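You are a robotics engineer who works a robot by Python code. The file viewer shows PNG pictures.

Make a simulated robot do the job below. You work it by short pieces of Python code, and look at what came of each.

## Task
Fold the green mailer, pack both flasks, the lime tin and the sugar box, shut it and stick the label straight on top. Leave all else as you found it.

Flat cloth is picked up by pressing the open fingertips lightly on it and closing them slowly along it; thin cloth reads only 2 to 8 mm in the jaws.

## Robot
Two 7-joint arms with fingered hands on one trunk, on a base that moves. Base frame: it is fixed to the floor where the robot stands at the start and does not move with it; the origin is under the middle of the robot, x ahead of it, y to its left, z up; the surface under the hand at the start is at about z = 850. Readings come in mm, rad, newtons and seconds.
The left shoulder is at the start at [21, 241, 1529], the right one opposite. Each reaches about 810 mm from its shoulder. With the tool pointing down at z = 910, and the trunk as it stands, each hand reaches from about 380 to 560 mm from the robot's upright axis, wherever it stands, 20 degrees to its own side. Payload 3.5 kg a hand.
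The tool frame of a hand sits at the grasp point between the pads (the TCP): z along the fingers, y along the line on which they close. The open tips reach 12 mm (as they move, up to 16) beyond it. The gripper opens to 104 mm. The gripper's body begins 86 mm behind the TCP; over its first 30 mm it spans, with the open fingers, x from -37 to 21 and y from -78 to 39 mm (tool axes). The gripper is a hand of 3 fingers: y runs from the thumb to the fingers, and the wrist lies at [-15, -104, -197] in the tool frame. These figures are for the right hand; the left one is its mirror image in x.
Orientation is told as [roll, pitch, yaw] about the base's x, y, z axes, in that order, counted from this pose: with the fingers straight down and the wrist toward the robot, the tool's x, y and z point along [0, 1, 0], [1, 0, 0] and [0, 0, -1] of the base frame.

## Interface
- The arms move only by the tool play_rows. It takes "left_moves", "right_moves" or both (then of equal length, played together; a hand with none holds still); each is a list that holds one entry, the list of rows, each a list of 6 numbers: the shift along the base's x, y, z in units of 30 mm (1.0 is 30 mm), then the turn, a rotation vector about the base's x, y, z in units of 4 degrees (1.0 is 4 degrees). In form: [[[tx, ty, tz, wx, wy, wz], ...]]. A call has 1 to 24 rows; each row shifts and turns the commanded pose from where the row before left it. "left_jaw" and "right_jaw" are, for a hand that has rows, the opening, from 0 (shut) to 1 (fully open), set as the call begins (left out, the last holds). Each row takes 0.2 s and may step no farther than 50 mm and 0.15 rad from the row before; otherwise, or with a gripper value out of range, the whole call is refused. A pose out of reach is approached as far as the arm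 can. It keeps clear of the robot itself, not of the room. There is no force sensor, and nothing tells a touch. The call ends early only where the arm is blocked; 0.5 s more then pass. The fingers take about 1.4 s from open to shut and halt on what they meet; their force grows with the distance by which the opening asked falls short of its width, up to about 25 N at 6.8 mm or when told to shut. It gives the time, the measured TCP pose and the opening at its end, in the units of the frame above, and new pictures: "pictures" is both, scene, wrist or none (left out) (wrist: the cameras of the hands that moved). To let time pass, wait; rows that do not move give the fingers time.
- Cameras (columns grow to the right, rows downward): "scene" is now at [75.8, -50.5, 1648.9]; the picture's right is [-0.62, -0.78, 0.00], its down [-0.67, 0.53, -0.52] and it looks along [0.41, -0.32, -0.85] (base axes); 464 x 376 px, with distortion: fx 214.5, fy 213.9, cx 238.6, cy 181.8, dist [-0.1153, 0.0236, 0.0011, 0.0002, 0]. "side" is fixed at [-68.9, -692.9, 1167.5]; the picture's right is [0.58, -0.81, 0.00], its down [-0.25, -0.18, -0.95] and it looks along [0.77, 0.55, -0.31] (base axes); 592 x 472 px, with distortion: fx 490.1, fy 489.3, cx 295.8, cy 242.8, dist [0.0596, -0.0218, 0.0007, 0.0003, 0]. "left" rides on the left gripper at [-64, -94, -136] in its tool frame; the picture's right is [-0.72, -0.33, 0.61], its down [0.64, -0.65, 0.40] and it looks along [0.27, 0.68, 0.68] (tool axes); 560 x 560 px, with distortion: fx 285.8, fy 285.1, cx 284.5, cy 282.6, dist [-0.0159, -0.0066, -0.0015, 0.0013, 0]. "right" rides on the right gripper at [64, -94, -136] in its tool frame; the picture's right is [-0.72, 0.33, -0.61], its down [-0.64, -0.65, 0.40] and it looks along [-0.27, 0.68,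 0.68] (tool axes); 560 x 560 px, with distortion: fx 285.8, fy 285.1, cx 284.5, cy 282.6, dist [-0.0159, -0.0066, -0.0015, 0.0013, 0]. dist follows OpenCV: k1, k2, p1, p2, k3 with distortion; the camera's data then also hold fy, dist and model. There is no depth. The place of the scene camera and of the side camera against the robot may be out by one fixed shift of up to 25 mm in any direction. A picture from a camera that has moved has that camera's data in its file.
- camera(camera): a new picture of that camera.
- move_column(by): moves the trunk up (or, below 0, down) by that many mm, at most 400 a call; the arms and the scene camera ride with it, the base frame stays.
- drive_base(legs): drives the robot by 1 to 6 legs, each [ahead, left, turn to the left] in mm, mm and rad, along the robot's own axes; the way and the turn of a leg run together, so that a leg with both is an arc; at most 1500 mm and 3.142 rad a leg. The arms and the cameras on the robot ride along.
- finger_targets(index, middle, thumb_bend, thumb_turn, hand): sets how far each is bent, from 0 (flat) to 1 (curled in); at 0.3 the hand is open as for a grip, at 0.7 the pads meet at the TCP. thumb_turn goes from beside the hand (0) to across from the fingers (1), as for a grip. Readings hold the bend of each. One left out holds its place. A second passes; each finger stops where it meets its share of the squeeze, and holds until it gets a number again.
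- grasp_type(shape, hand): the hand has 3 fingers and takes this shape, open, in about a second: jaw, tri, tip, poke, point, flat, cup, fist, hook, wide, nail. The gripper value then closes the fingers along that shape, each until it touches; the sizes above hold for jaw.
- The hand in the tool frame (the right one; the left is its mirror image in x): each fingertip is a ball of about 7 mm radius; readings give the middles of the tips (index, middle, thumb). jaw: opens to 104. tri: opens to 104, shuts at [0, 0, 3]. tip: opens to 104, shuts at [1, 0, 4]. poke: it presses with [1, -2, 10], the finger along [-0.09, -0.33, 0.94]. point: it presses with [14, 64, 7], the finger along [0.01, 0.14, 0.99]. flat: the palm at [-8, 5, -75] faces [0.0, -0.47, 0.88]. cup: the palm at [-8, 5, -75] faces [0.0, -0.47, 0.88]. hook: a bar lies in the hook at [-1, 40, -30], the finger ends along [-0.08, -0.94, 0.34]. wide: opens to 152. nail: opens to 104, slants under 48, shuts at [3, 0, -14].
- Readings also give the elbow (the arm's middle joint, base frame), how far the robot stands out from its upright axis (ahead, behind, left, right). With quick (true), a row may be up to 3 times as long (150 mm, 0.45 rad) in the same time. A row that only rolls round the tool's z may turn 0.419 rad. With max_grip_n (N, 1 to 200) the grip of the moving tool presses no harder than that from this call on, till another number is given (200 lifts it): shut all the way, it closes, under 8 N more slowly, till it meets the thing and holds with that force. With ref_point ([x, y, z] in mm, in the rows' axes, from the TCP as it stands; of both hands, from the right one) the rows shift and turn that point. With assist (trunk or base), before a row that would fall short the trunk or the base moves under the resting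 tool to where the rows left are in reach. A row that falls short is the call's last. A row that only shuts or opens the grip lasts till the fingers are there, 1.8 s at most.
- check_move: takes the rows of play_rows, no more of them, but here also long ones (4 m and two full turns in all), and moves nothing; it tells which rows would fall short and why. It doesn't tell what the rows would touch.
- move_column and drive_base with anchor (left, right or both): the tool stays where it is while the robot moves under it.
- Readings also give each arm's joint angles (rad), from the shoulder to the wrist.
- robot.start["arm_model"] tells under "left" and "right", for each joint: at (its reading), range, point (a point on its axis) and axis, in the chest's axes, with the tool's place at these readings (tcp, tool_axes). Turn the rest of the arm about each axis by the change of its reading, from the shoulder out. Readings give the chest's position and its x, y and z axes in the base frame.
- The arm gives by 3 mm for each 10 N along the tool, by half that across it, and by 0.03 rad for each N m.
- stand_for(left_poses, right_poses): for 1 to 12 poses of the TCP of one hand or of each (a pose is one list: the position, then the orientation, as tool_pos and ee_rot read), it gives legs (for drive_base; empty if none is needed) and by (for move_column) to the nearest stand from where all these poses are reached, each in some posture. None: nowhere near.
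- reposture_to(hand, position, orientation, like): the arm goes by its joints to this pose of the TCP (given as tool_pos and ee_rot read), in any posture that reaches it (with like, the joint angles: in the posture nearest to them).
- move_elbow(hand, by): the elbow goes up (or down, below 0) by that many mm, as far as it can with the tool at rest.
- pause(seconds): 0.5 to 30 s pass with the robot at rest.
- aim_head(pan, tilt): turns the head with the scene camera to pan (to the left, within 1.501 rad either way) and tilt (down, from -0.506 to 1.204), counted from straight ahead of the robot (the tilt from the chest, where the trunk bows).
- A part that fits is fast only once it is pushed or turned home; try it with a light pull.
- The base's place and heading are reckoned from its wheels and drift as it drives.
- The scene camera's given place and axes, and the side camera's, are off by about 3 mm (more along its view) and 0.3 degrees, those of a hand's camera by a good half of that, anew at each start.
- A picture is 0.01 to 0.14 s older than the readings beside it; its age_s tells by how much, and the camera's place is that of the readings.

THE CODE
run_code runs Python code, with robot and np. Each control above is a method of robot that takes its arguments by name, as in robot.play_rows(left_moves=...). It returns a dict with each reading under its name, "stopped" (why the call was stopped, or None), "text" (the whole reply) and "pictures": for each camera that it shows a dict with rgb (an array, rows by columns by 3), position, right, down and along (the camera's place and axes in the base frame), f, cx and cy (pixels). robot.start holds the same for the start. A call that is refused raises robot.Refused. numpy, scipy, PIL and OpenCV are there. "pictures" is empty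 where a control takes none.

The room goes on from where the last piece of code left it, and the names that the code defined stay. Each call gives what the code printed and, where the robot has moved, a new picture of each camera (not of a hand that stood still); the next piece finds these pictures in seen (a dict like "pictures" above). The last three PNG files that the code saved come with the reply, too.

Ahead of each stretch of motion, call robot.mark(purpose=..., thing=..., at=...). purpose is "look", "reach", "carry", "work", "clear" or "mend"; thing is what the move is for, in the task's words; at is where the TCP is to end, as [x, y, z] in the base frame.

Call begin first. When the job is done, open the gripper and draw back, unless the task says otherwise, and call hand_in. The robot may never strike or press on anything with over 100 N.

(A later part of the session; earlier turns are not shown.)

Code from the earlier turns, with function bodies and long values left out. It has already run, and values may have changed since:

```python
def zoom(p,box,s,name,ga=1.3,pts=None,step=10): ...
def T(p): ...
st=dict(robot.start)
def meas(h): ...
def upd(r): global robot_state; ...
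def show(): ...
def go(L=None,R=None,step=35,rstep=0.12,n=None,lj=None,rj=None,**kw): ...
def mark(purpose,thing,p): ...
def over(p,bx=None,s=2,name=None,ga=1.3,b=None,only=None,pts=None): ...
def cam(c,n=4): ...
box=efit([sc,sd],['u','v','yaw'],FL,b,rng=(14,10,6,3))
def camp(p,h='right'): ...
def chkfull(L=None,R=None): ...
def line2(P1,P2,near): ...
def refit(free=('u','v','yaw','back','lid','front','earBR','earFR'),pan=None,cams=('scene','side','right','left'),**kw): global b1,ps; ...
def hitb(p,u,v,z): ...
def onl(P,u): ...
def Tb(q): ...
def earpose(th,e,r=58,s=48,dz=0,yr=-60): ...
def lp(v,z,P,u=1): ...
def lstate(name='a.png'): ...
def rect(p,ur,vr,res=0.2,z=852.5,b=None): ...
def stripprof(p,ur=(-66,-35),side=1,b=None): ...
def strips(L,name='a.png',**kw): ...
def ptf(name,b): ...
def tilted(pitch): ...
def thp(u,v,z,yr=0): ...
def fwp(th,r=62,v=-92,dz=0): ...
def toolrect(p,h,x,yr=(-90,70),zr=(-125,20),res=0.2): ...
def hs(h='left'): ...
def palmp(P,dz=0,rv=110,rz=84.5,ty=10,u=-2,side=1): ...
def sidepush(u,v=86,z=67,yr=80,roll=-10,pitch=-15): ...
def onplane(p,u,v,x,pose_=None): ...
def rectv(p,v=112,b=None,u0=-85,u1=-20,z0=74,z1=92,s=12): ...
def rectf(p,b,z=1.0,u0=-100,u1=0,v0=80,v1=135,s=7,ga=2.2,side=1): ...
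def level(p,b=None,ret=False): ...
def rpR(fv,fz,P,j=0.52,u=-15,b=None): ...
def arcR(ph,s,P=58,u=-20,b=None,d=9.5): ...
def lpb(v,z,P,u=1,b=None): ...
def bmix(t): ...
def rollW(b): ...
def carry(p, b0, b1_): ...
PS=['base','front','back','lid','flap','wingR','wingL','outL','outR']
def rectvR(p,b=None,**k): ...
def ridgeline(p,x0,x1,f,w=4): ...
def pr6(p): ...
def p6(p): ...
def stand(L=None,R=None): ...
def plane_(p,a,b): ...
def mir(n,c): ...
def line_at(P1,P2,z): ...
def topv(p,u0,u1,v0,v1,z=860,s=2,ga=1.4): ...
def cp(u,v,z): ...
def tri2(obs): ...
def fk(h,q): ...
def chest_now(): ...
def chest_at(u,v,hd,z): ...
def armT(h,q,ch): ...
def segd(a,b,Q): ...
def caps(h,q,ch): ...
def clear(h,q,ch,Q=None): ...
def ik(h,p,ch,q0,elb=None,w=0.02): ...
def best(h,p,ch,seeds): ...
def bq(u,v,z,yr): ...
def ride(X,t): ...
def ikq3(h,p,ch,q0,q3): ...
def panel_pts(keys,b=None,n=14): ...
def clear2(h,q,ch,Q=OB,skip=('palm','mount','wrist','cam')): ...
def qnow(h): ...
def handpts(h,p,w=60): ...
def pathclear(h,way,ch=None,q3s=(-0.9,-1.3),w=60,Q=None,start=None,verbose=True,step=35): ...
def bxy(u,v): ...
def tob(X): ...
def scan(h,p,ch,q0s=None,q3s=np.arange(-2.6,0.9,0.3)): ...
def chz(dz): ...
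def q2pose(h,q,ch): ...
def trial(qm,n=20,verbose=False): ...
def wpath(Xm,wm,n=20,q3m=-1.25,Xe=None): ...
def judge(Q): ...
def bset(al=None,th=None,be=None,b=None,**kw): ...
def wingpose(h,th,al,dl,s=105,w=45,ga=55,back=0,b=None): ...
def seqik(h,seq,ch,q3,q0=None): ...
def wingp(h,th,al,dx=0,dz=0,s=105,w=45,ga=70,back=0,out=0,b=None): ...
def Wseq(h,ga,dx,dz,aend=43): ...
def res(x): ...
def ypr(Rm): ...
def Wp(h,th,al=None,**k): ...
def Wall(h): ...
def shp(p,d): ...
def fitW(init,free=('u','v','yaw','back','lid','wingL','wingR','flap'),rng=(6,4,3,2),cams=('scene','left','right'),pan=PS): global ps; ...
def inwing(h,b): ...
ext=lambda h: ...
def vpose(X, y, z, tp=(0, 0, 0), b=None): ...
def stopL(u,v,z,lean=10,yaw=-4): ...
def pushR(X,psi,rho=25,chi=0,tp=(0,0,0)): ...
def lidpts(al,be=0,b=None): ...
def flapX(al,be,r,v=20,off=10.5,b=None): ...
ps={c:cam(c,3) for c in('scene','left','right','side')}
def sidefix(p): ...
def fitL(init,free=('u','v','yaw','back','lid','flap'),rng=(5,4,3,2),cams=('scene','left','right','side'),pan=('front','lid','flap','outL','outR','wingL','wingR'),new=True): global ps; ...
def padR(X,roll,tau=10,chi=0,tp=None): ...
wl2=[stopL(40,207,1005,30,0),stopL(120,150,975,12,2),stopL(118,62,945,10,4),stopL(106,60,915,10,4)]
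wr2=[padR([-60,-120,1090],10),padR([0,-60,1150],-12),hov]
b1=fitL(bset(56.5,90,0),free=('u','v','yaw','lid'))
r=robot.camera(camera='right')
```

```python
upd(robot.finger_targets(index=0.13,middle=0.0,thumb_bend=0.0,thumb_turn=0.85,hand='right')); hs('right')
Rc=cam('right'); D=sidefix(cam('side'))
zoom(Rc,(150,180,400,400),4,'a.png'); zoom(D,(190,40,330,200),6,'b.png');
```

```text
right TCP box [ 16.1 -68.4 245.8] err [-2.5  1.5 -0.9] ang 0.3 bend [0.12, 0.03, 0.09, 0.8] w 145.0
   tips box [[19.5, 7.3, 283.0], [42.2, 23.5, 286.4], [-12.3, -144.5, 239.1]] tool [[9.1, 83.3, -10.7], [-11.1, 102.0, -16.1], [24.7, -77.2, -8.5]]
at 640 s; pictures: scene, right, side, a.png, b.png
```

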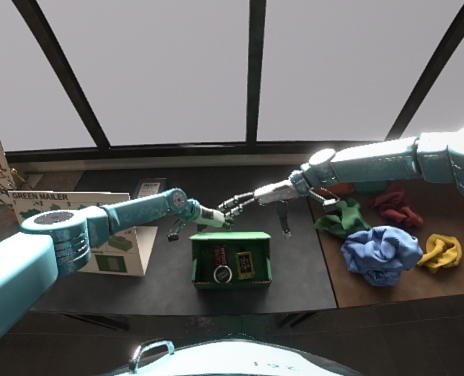

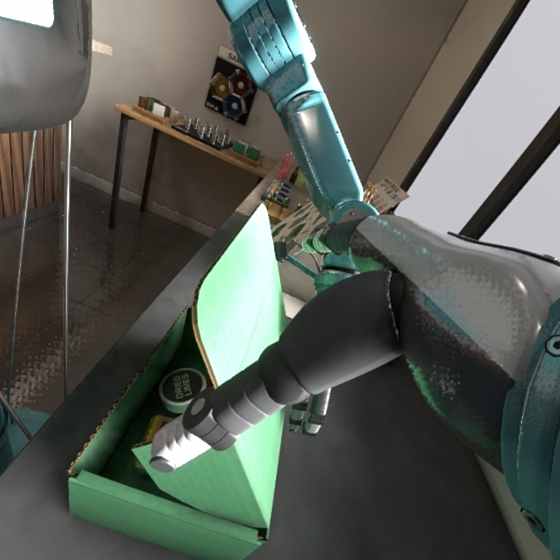

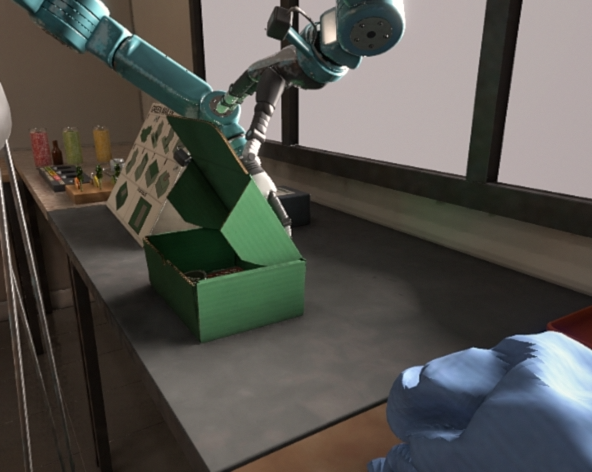

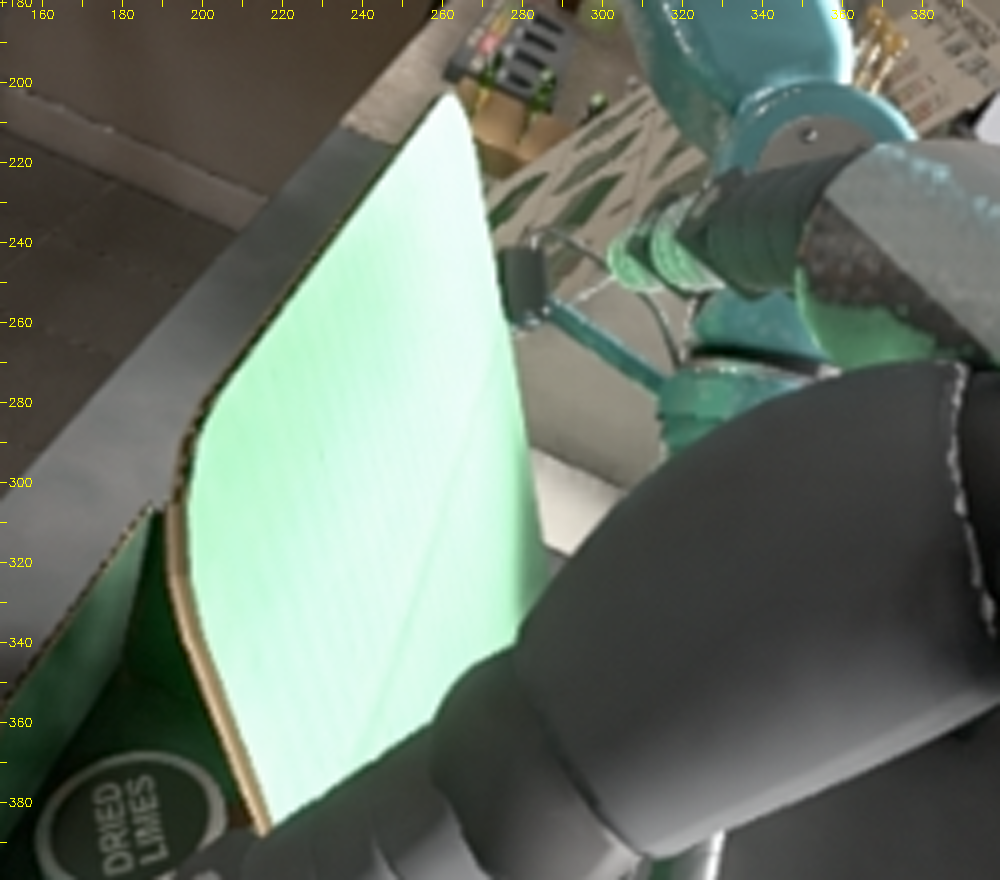

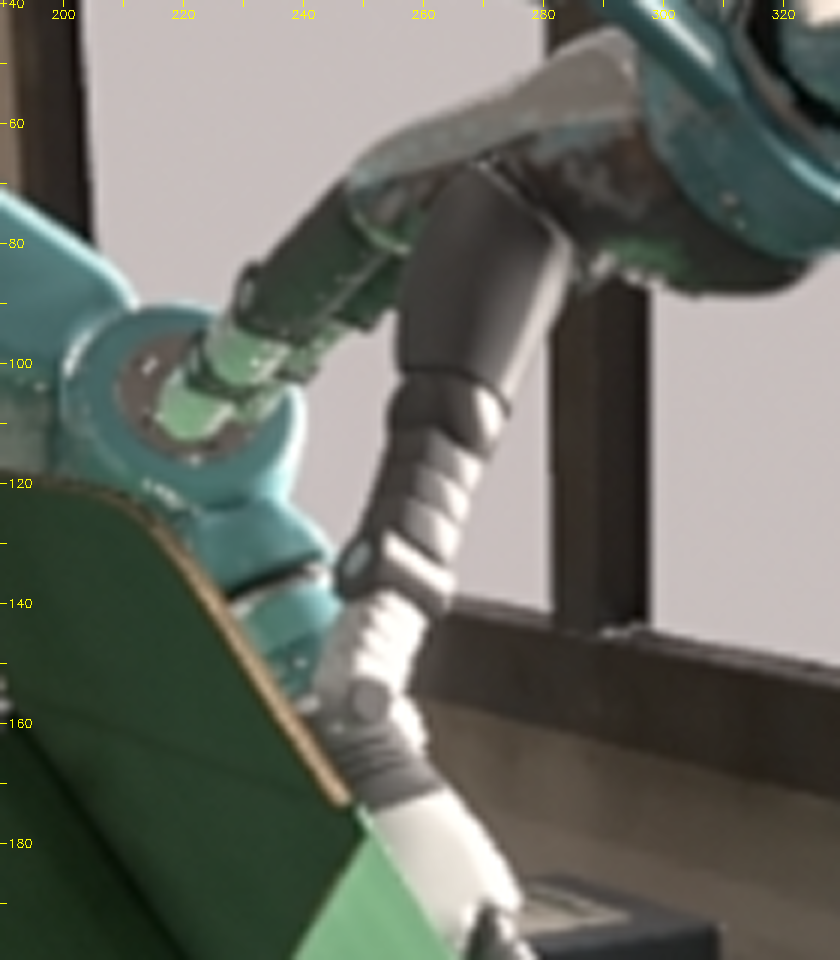

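```python
TIP=np.array([9.1,82.8,-10.3]); box.update(u=-77,v=102.5)
def sweep(a,be,r,roll,off=10.5,v=8): return padR(flapX(a,be,r,v=v,off=off)+[1.5,0,0.5],roll,tau=8)
mark('work','tuck flap of the mailer',sweep(26,110,50,68))
go(R=[sweep(58,0,54,-20,off=22)],step=20)
go(R=[sweep(58,0,54,-20),sweep(52,6,54,-20),sweep(47,14,54,-17),sweep(44,25,53.5,-10),sweep(43,40,53,2),sweep(43,50,52.5,11),sweep(43,60,52,20)],step=10,rstep=0.09); hs('right')
b1=fitL(bset(43,90,60),free=('u','lid','flap'),rng=(10,7,5,3),cams=('right','side','scene'))
over(ps['side'],(120,100,340,350),s=4,name='b.png',only=PS,b=b1); over(ps['right'],s=1.6,name='c.png',only=PS,b=b1);
```

```text
right TCP box [-54.3 -65.7 142.1] err [ 0.5  0.1 -1.8] ang 0.5 bend [0.07, 0.0, 0.06, 0.8] w 150.6
   tips box [[-79.4, 10.9, 180.9], [-63.1, 26.3, 197.4], [-70.7, -141.1, 115.7]] tool [[10.2, 87.6, -15.2], [-10.8, 105.5, -19.1], [24.7, -77.2, -8.5]]
{'u': np.float64(-77.3), 'lid': np.float64(54.4), 'flap': np.float64(47.1)} n [159, 180, 248] med 1.0
alpha 41.1
at 644 s; pictures: scene, right, side, b.png, c.png
```

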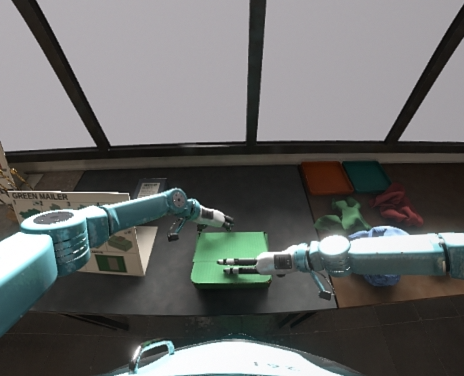

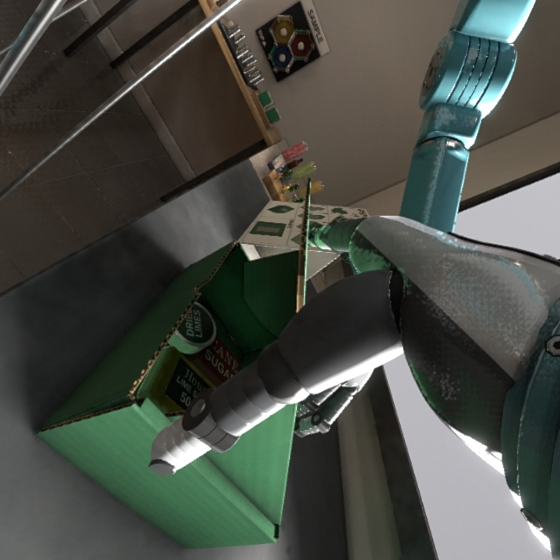

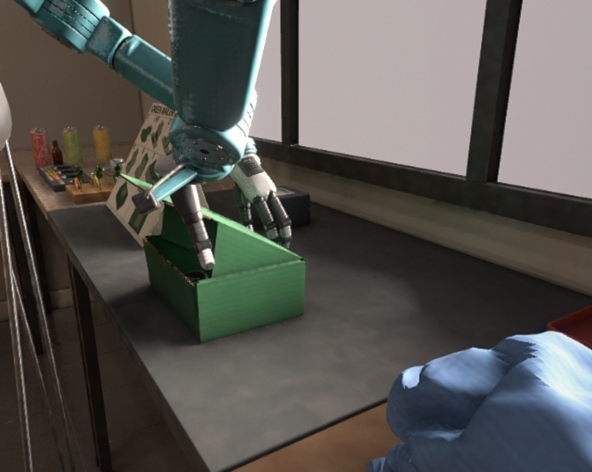

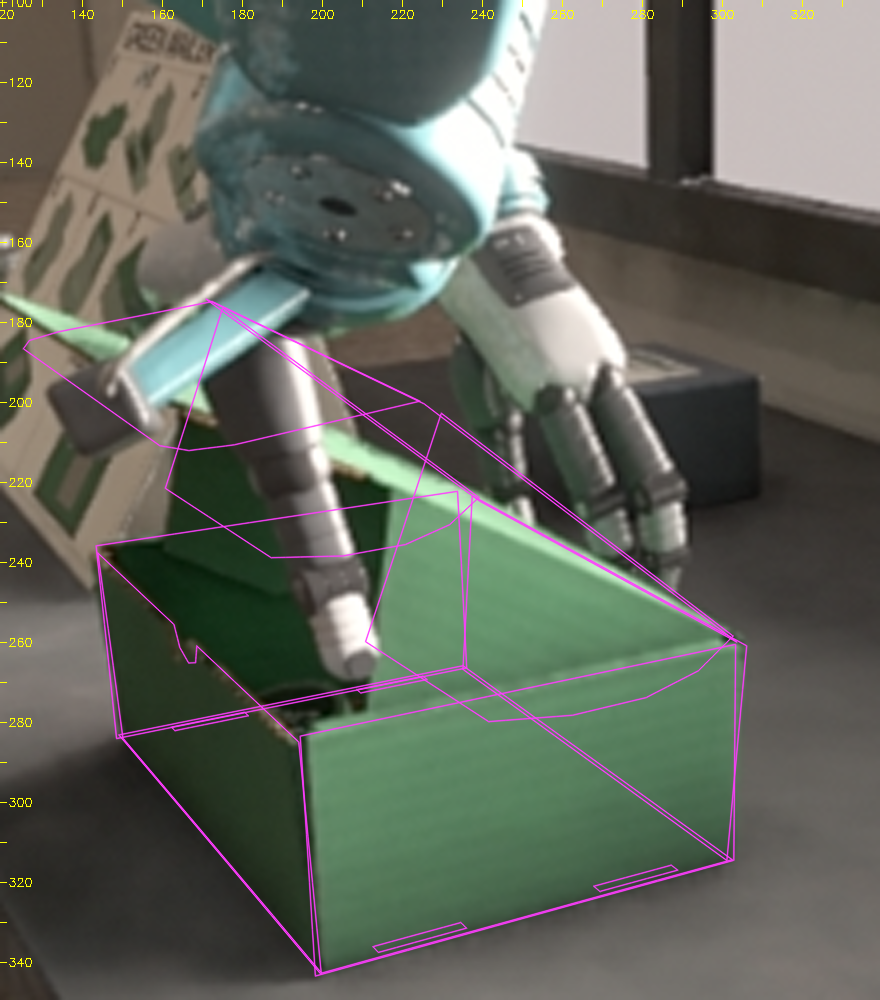

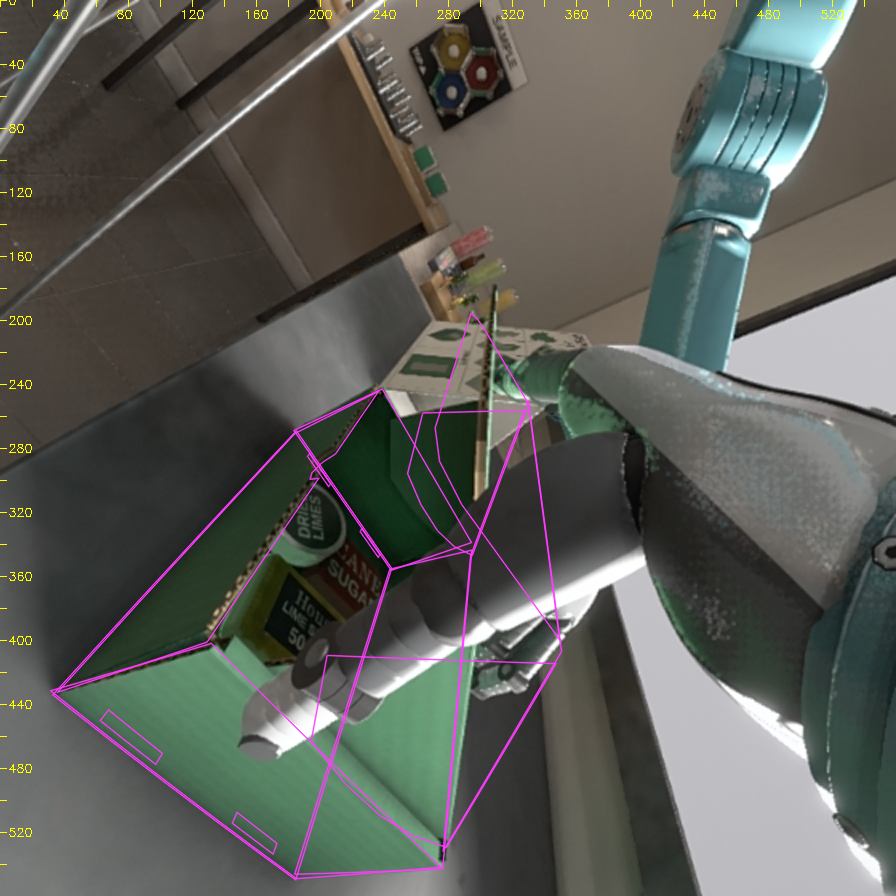

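```python
b1=fitL(bset(31,90,15),free=('lid','flap','back'),rng=(8,6,4,3,2),cams=('right','side','scene'),new=False)
over(ps['side'],(100,140,340,350),s=4,name='b.png',only=PS,b=b1); over(ps['right'],(150,140,420,560),s=2.2,name='c.png',only=PS,b=b1);over(ps['scene'],(170,200,310,310),s=6,name='a.png',only=PS,b=b1);
def inpanel(h,k,b,x0):
    Rm,t=ptf(k,b);p=meas(h);tp=np.array([T(p[0]+p[1]@np.array(x)) for x in st[h+'_fingertips']]);q=(tp-t)@Rm;q[:,0]-=x0;return np.round(q,1).tolist()
print(inpanel('right','flap',b1,307))
```

```text
{'lid': np.float64(74.4), 'flap': np.float64(10.4), 'back': np.float64(76.8)} n [212, 217, 183] med 0.75
alpha 28.8
[[50.5, 10.5, -16.1], [40.3, 25.9, -37.0], [21.5, -141.3, 43.3]]
at 644 s; pictures: b.png, c.png, a.png
```

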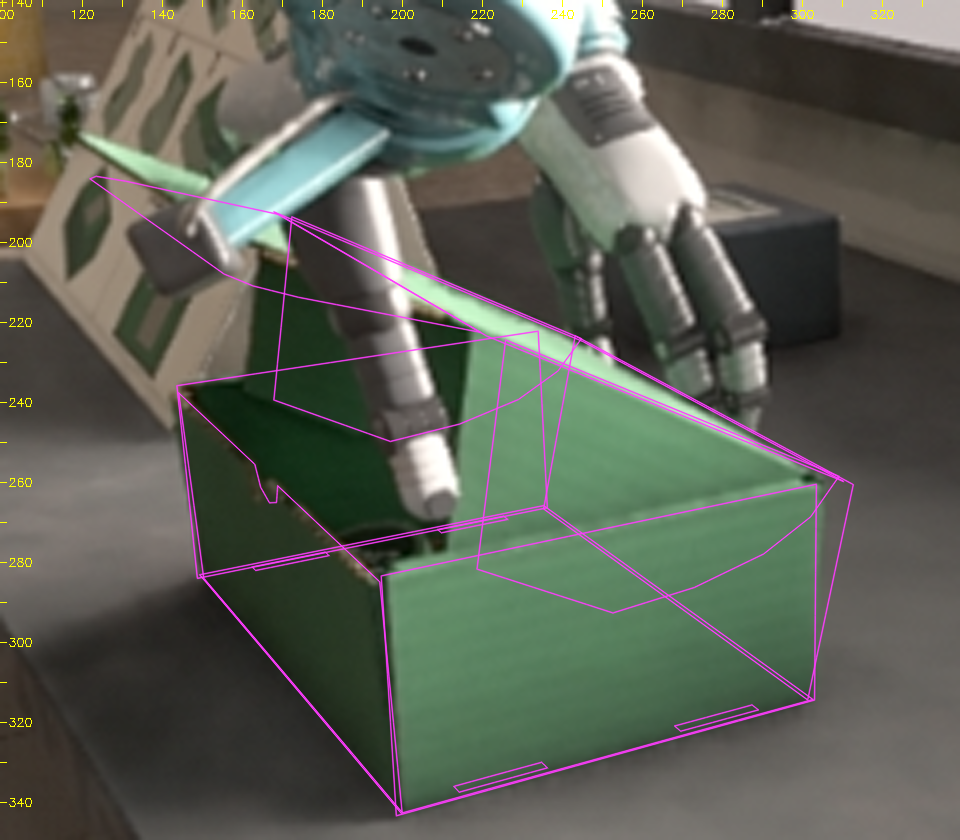

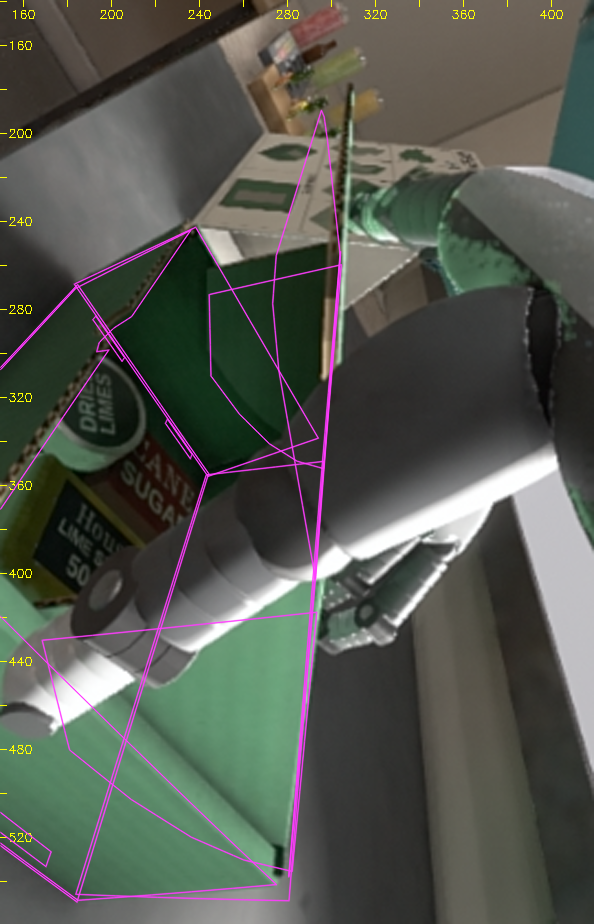

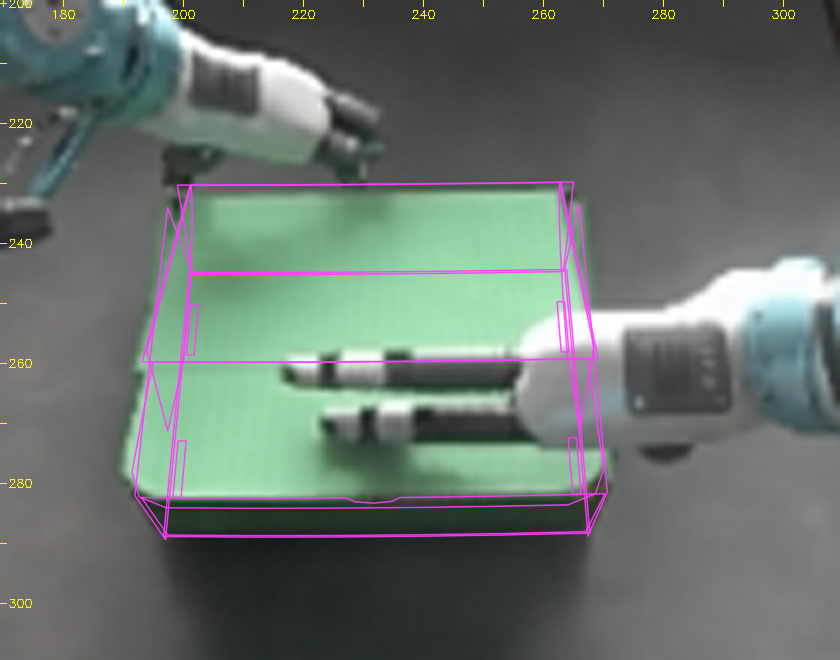

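```python
TIP=np.array([10.2,87.6,-15.2]); box.update(back=85.5)
print(inpanel('right','flap',bset(30.5,90,8),307))
path=[(24,10,44,20),(17,13,46,20),(12,18,47,22),(10.5,26,47,25),(10,35,47,32),(12,48,46,42)]
S_=[sweep(a,be,r,ro,v=10) for a,be,r,ro in path]
rest=[sweep(a,be,r,ro,v=10) for a,be,r,ro in[(16,62,45,52),(23,78,45,62),(31,92,45,68),(37,105,45,74),(37,113,45,80),(25,110,45,84)]]
print(chkfull(R=S_+rest))
go(R=S_,step=10,rstep=0.09); hs('right')
ps={c:cam(c,3) for c in('scene','left','right','side')};ps['side']=sidefix(ps['side']); b1=bset(12,90,48)
over(ps['side'],(100,160,340,370),s=4,name='b.png',only=PS,b=b1); over(ps['right'],s=1.6,name='c.png',only=PS,b=b1);over(ps['scene'],(170,200,310,320),s=6,name='a.png',only=PS,b=b1);
```

```text
[[40.1, 10.5, -11.1], [31.4, 25.9, -32.7], [7.0, -141.3, 46.1]]
every row is in reach
right TCP box [-69.9 -66.1  64.6] err [-2.1  0.7 -1.6] ang 0.3 bend [0.07, 0.0, 0.05, 0.8] w 150.8
   tips box [[-107.4, 10.7, 91.2], [-98.3, 26.1, 112.6], [-74.9, -141.5, 33.4]] tool [[10.2, 87.6, -15.2], [-10.8, 105.5, -19.1], [24.6, -77.6, -7.7]]
at 647 s; pictures: scene, right, side, b.png, c.png, a.png
```

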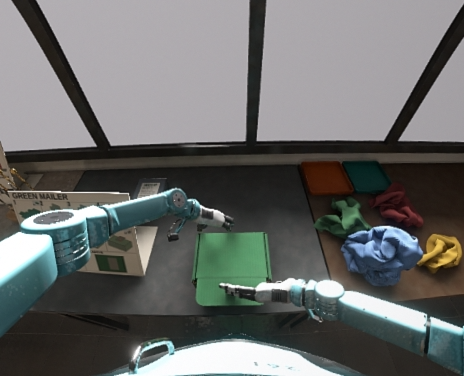

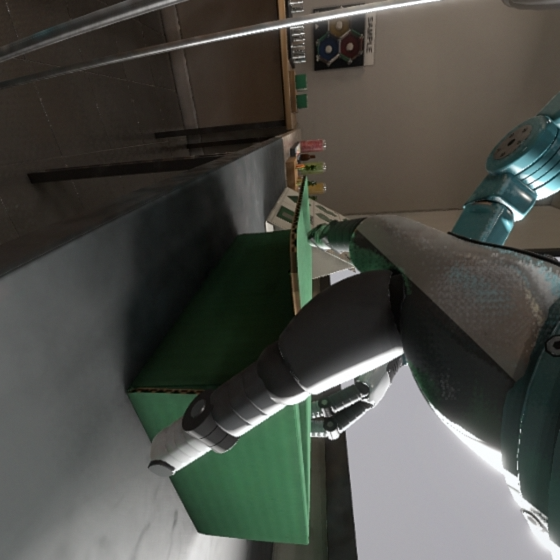

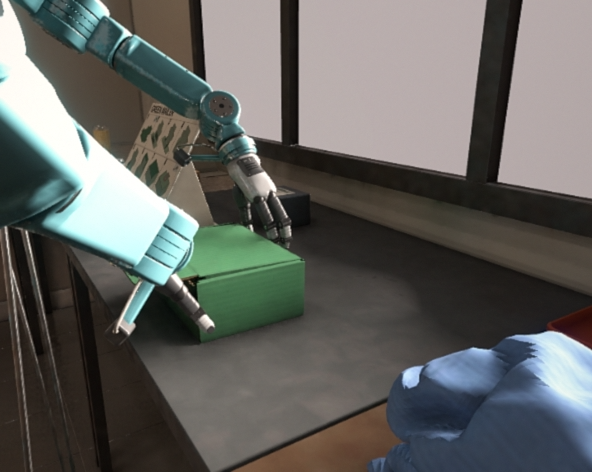

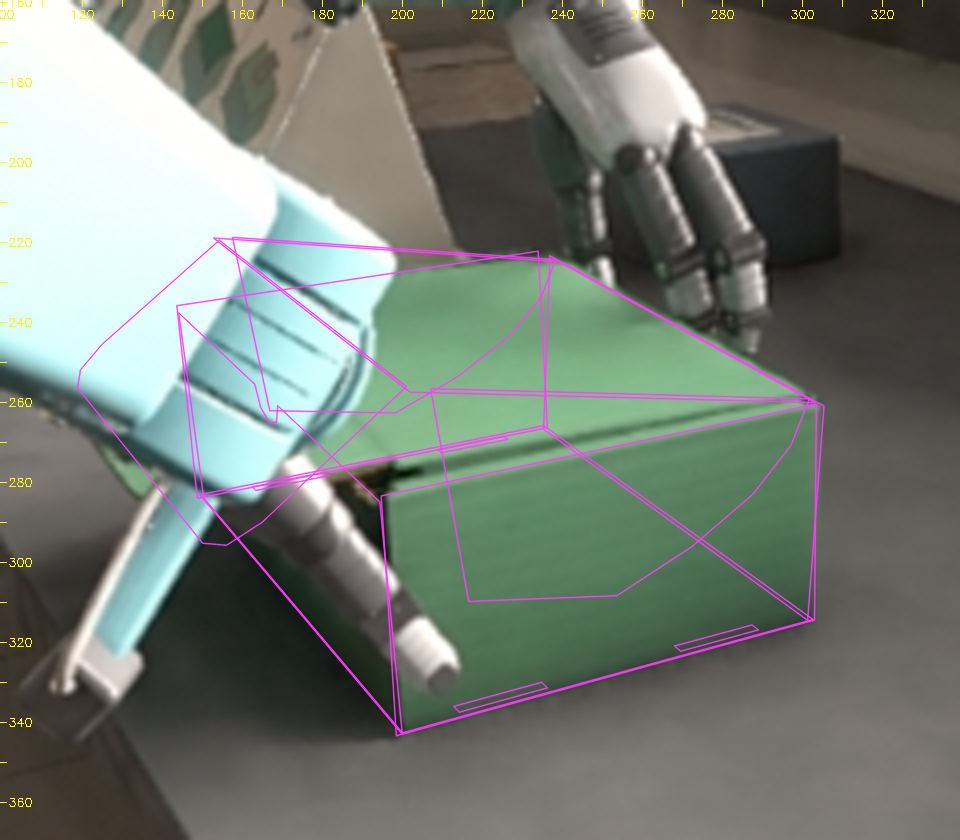

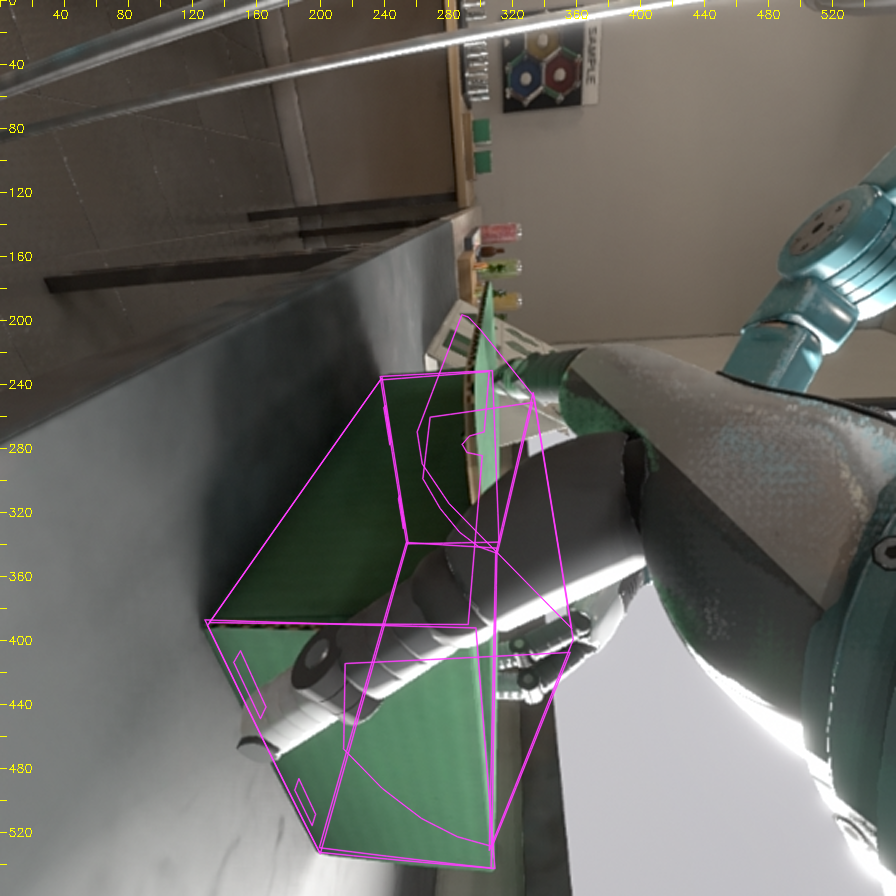

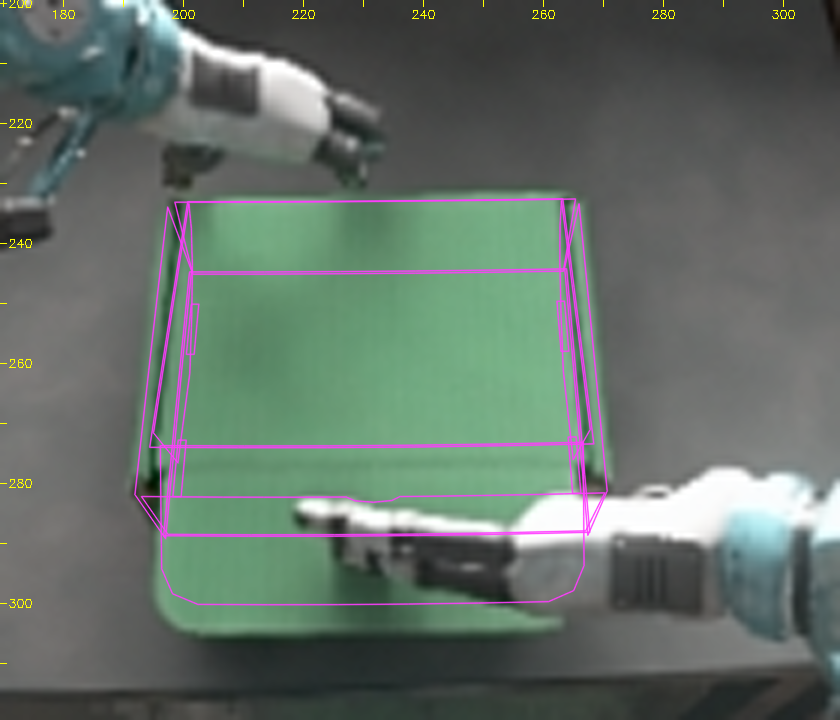

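```python
path=[(1.5,10,41,45),(2,20,41,49),(2.7,30,41,53),(3.8,40,41,57),(5.5,50,40.5,61),(7.5,58,40,64),(10,65,40,67)]
S_=[sweep(a,be,r,ro,v=10) for a,be,r,ro in path]
print([np.round(tob(T(p[0]+p[1]@TIP))-[0,0,851.5],1).tolist() for p in S_]); print(np.round(camp(S_[-1])))
go(R=S_,step=6,rstep=0.07); hs('right')
ps={c:cam(c,3) for c in('scene','left','right','side')};ps['side']=sidefix(ps['side']); b1=bset(10,90,65)
over(ps['side'],(100,160,340,370),s=4,name='b.png',only=PS,b=b1); over(ps['right'],s=1.6,name='c.png',only=PS,b=b1);over(ps['scene'],(170,200,310,320),s=6,name='a.png',only=PS,b=b1);
```

```text
[[-107.4, 10.2, 87.8], [-107.3, 10.2, 82.1], [-106.1, 10.2, 77.2], [-103.9, 10.2, 73.9], [-100.4, 10.2, 73.3], [-97.0, 10.2, 75.3], [-93.9, 10.2, 79.3]]
[-243.  -96.  901.]
right TCP box [-52.2 -65.1  72.3] err [-3.1  1.8  1. ] ang 1.0 bend [0.05, 0.0, 0.05, 0.8] w 154.3
   tips box [[-98.4, 14.1, 85.9], [-98.2, 26.7, 105.0], [-44.7, -140.8, 41.4]] tool [[6.7, 90.9, -16.7], [-10.8, 105.5, -19.1], [24.6, -77.8, -9.0]]
at 649 s; pictures: scene, right, side, b.png, c.png, a.png
```

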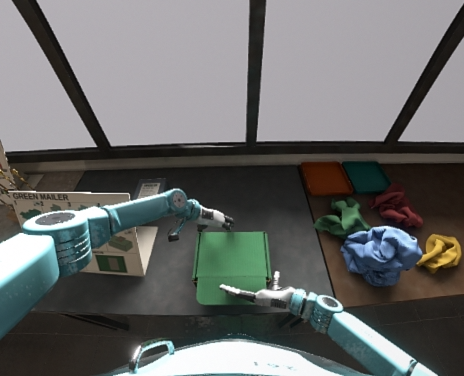

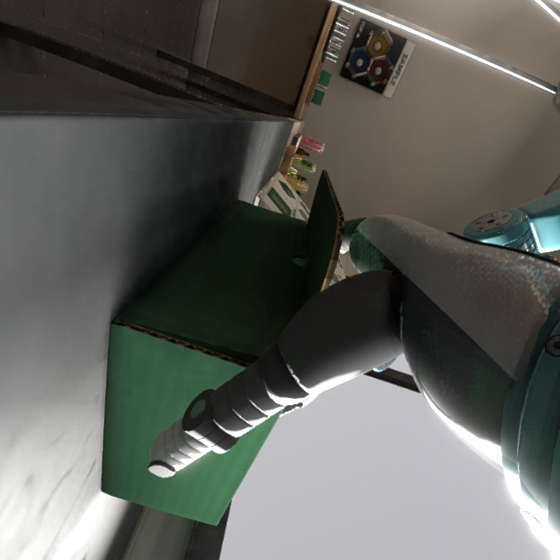

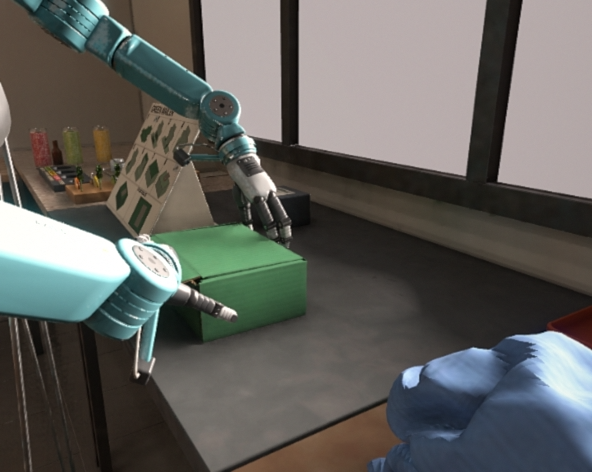

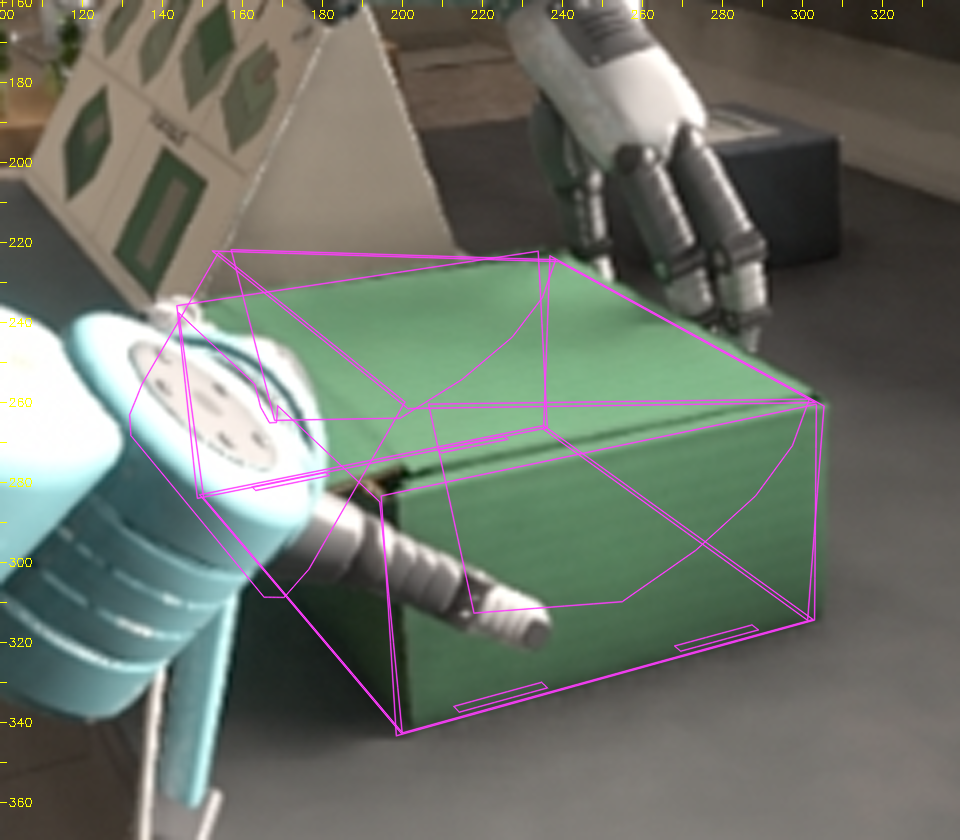

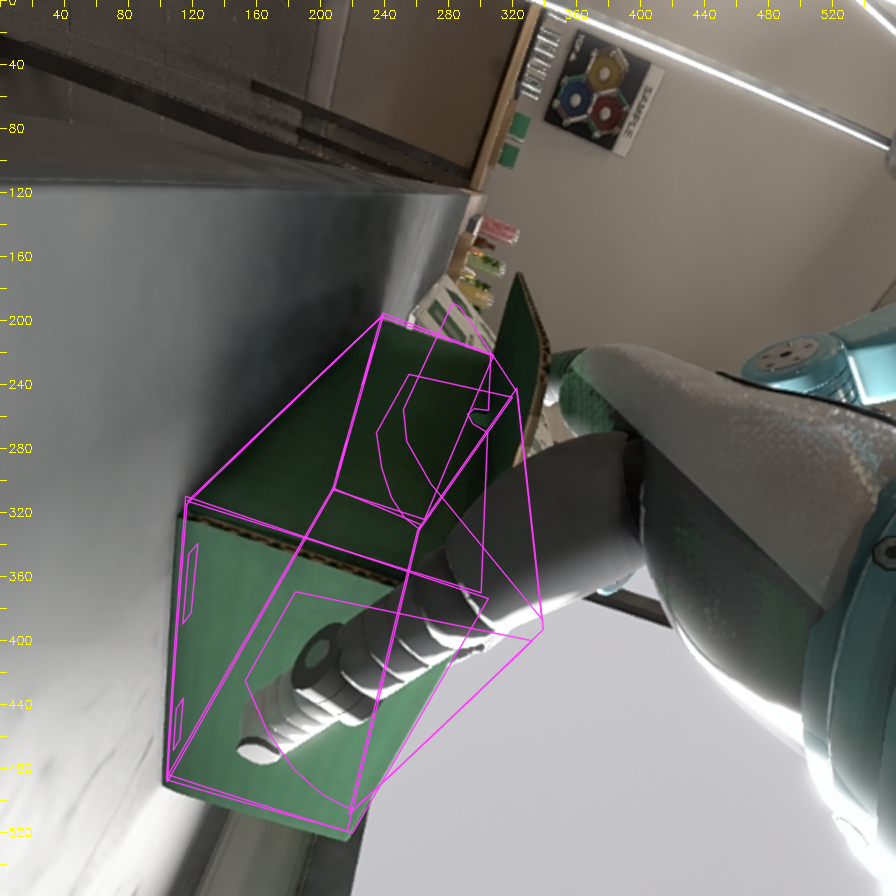

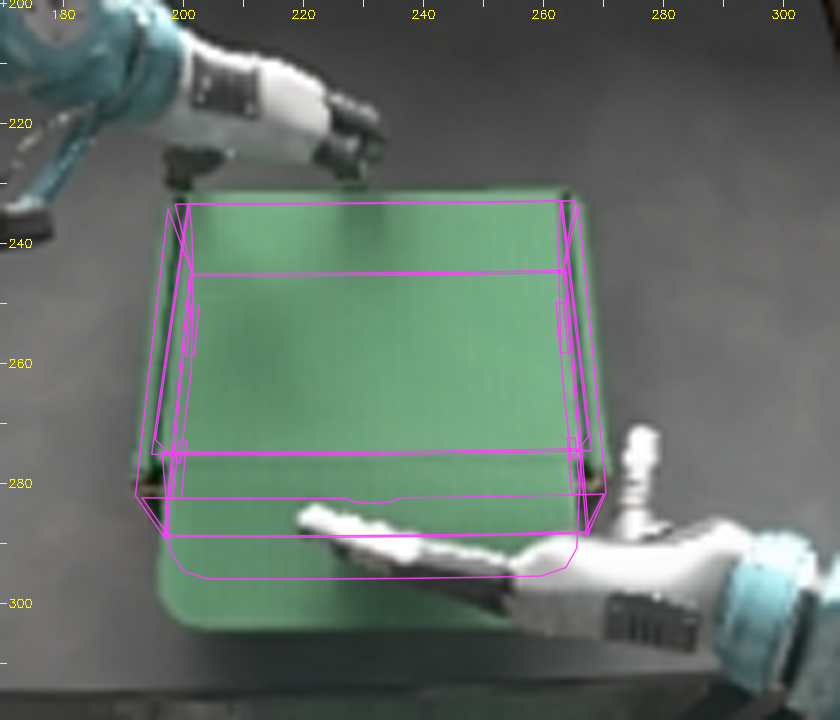

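```python
b1=fitL(bset(1,90,14,b=dict(box,u=-73.5)),free=('u','v','yaw','flap','lid','front'),rng=(5,4,3,2),cams=('right','side','scene'),pan=('front','flap','outL','outR','lid'),new=False)
over(ps['right'],(80,140,400,540),s=2.4,name='c.png',only=['front','flap','outR'],b=b1);over(ps['scene'],(170,200,310,320),s=6,name='a.png',only=PS,b=b1);
print(inpanel('right','flap',b1,307)); hs('left')
```

```text
{'u': np.float64(-74.8), 'v': np.float64(100.1), 'yaw': np.float64(-1.3), 'flap': np.float64(21.9), 'lid': np.float64(91.5), 'front': np.float64(92.1)} n [102, 123, 160] med 0.83
alpha 3.0
[[32.8, 15.9, -10.1], [26.4, 28.5, -28.2], [-4.1, -138.7, 49.9]]
left TCP box [106.   61.   64.2] err [0.5 0.7 0.7] ang 0.2 bend [0.38, 0.38, 0.37, 0.99] w 85.8
   tips box [[103.4, 12.8, 59.1], [120.8, 13.5, 62.4], [102.3, 111.9, 61.7]] tool [[-6.6, 47.9, 4.0], [11.1, 48.4, 3.7], [-0.6, -51.0, 2.5]]
at 649 s; pictures: c.png, a.png
```

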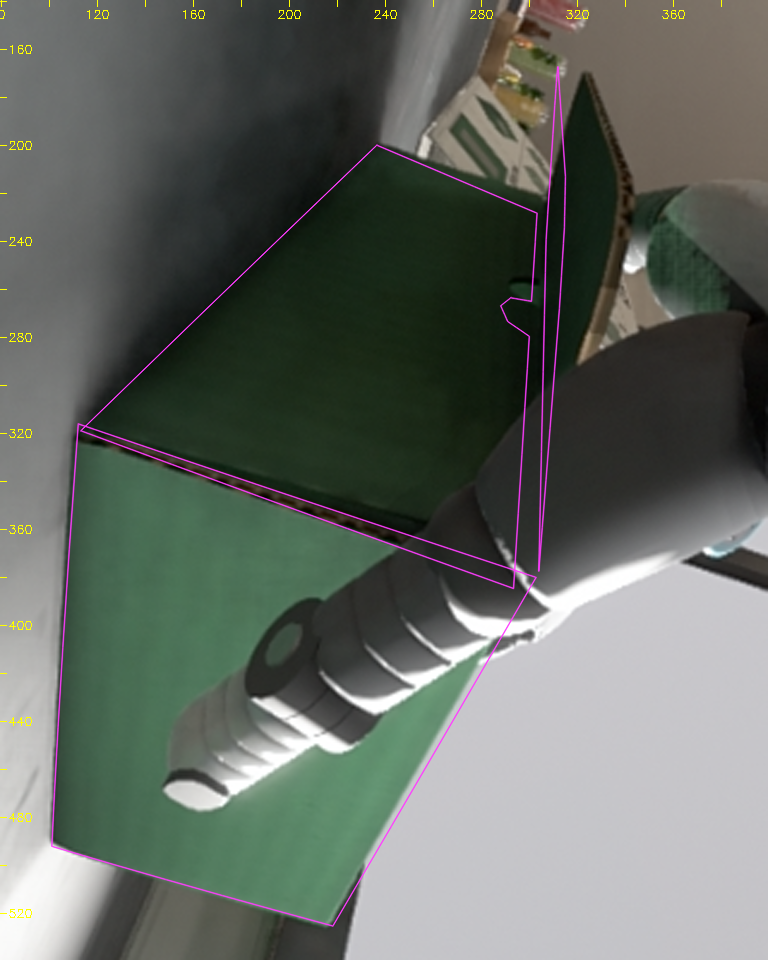

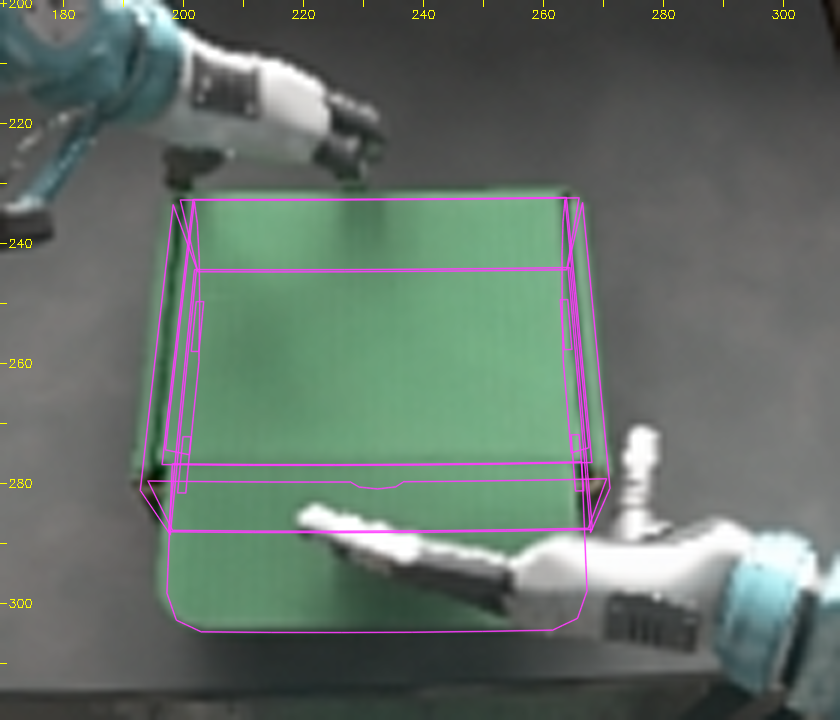

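```python
box.update(u=-74.5,v=101.5,yaw=-1.2)
path=[(6,9,34,62),(12,7,43,52),(15,7,56,38),(10,8,62,26),(2.5,10,62,22)]
S_=[sweep(a,be,r,ro,v=10) for a,be,r,ro in path]
mark('work','tuck flap of the mailer',sweep(26,110,50,80))
go(R=S_,step=14,rstep=0.13); hs('right')
b1=fitL(bset(2.5,90,10),free=('u','flap','lid'),rng=(5,4,3,2),cams=('right','side','scene'),pan=('front','flap','outL','outR','lid'))
over(ps['right'],(80,140,400,560),s=2.2,name='c.png',only=['front','flap','outR'],b=b1);over(ps['scene'],(170,200,310,320),s=6,name='a.png',only=PS,b=b1);
print(inpanel('right','flap',b1,307))
```

```text
right TCP box [-103.1  -66.5   51.4] err [-1.1  0.3  0.3] ang 0.2 bend [0.08, 0.0, 0.04, 0.8] w 150.4
   tips box [[-127.6, 10.7, 88.7], [-113.1, 25.9, 105.9], [-119.2, -142.6, 25.1]] tool [[9.0, 87.5, -14.4], [-10.8, 105.5, -19.1], [24.6, -77.8, -9.0]]
{'u': np.float64(-73.6), 'flap': np.float64(3.6), 'lid': np.float64(93.1)} n [106, 107, 142] med 0.76
alpha 1.4
[[61.3, 10.5, -8.3], [46.2, 25.6, -25.0], [55.4, -142.6, 55.9]]
at 652 s; pictures: scene, right, side, c.png, a.png
```

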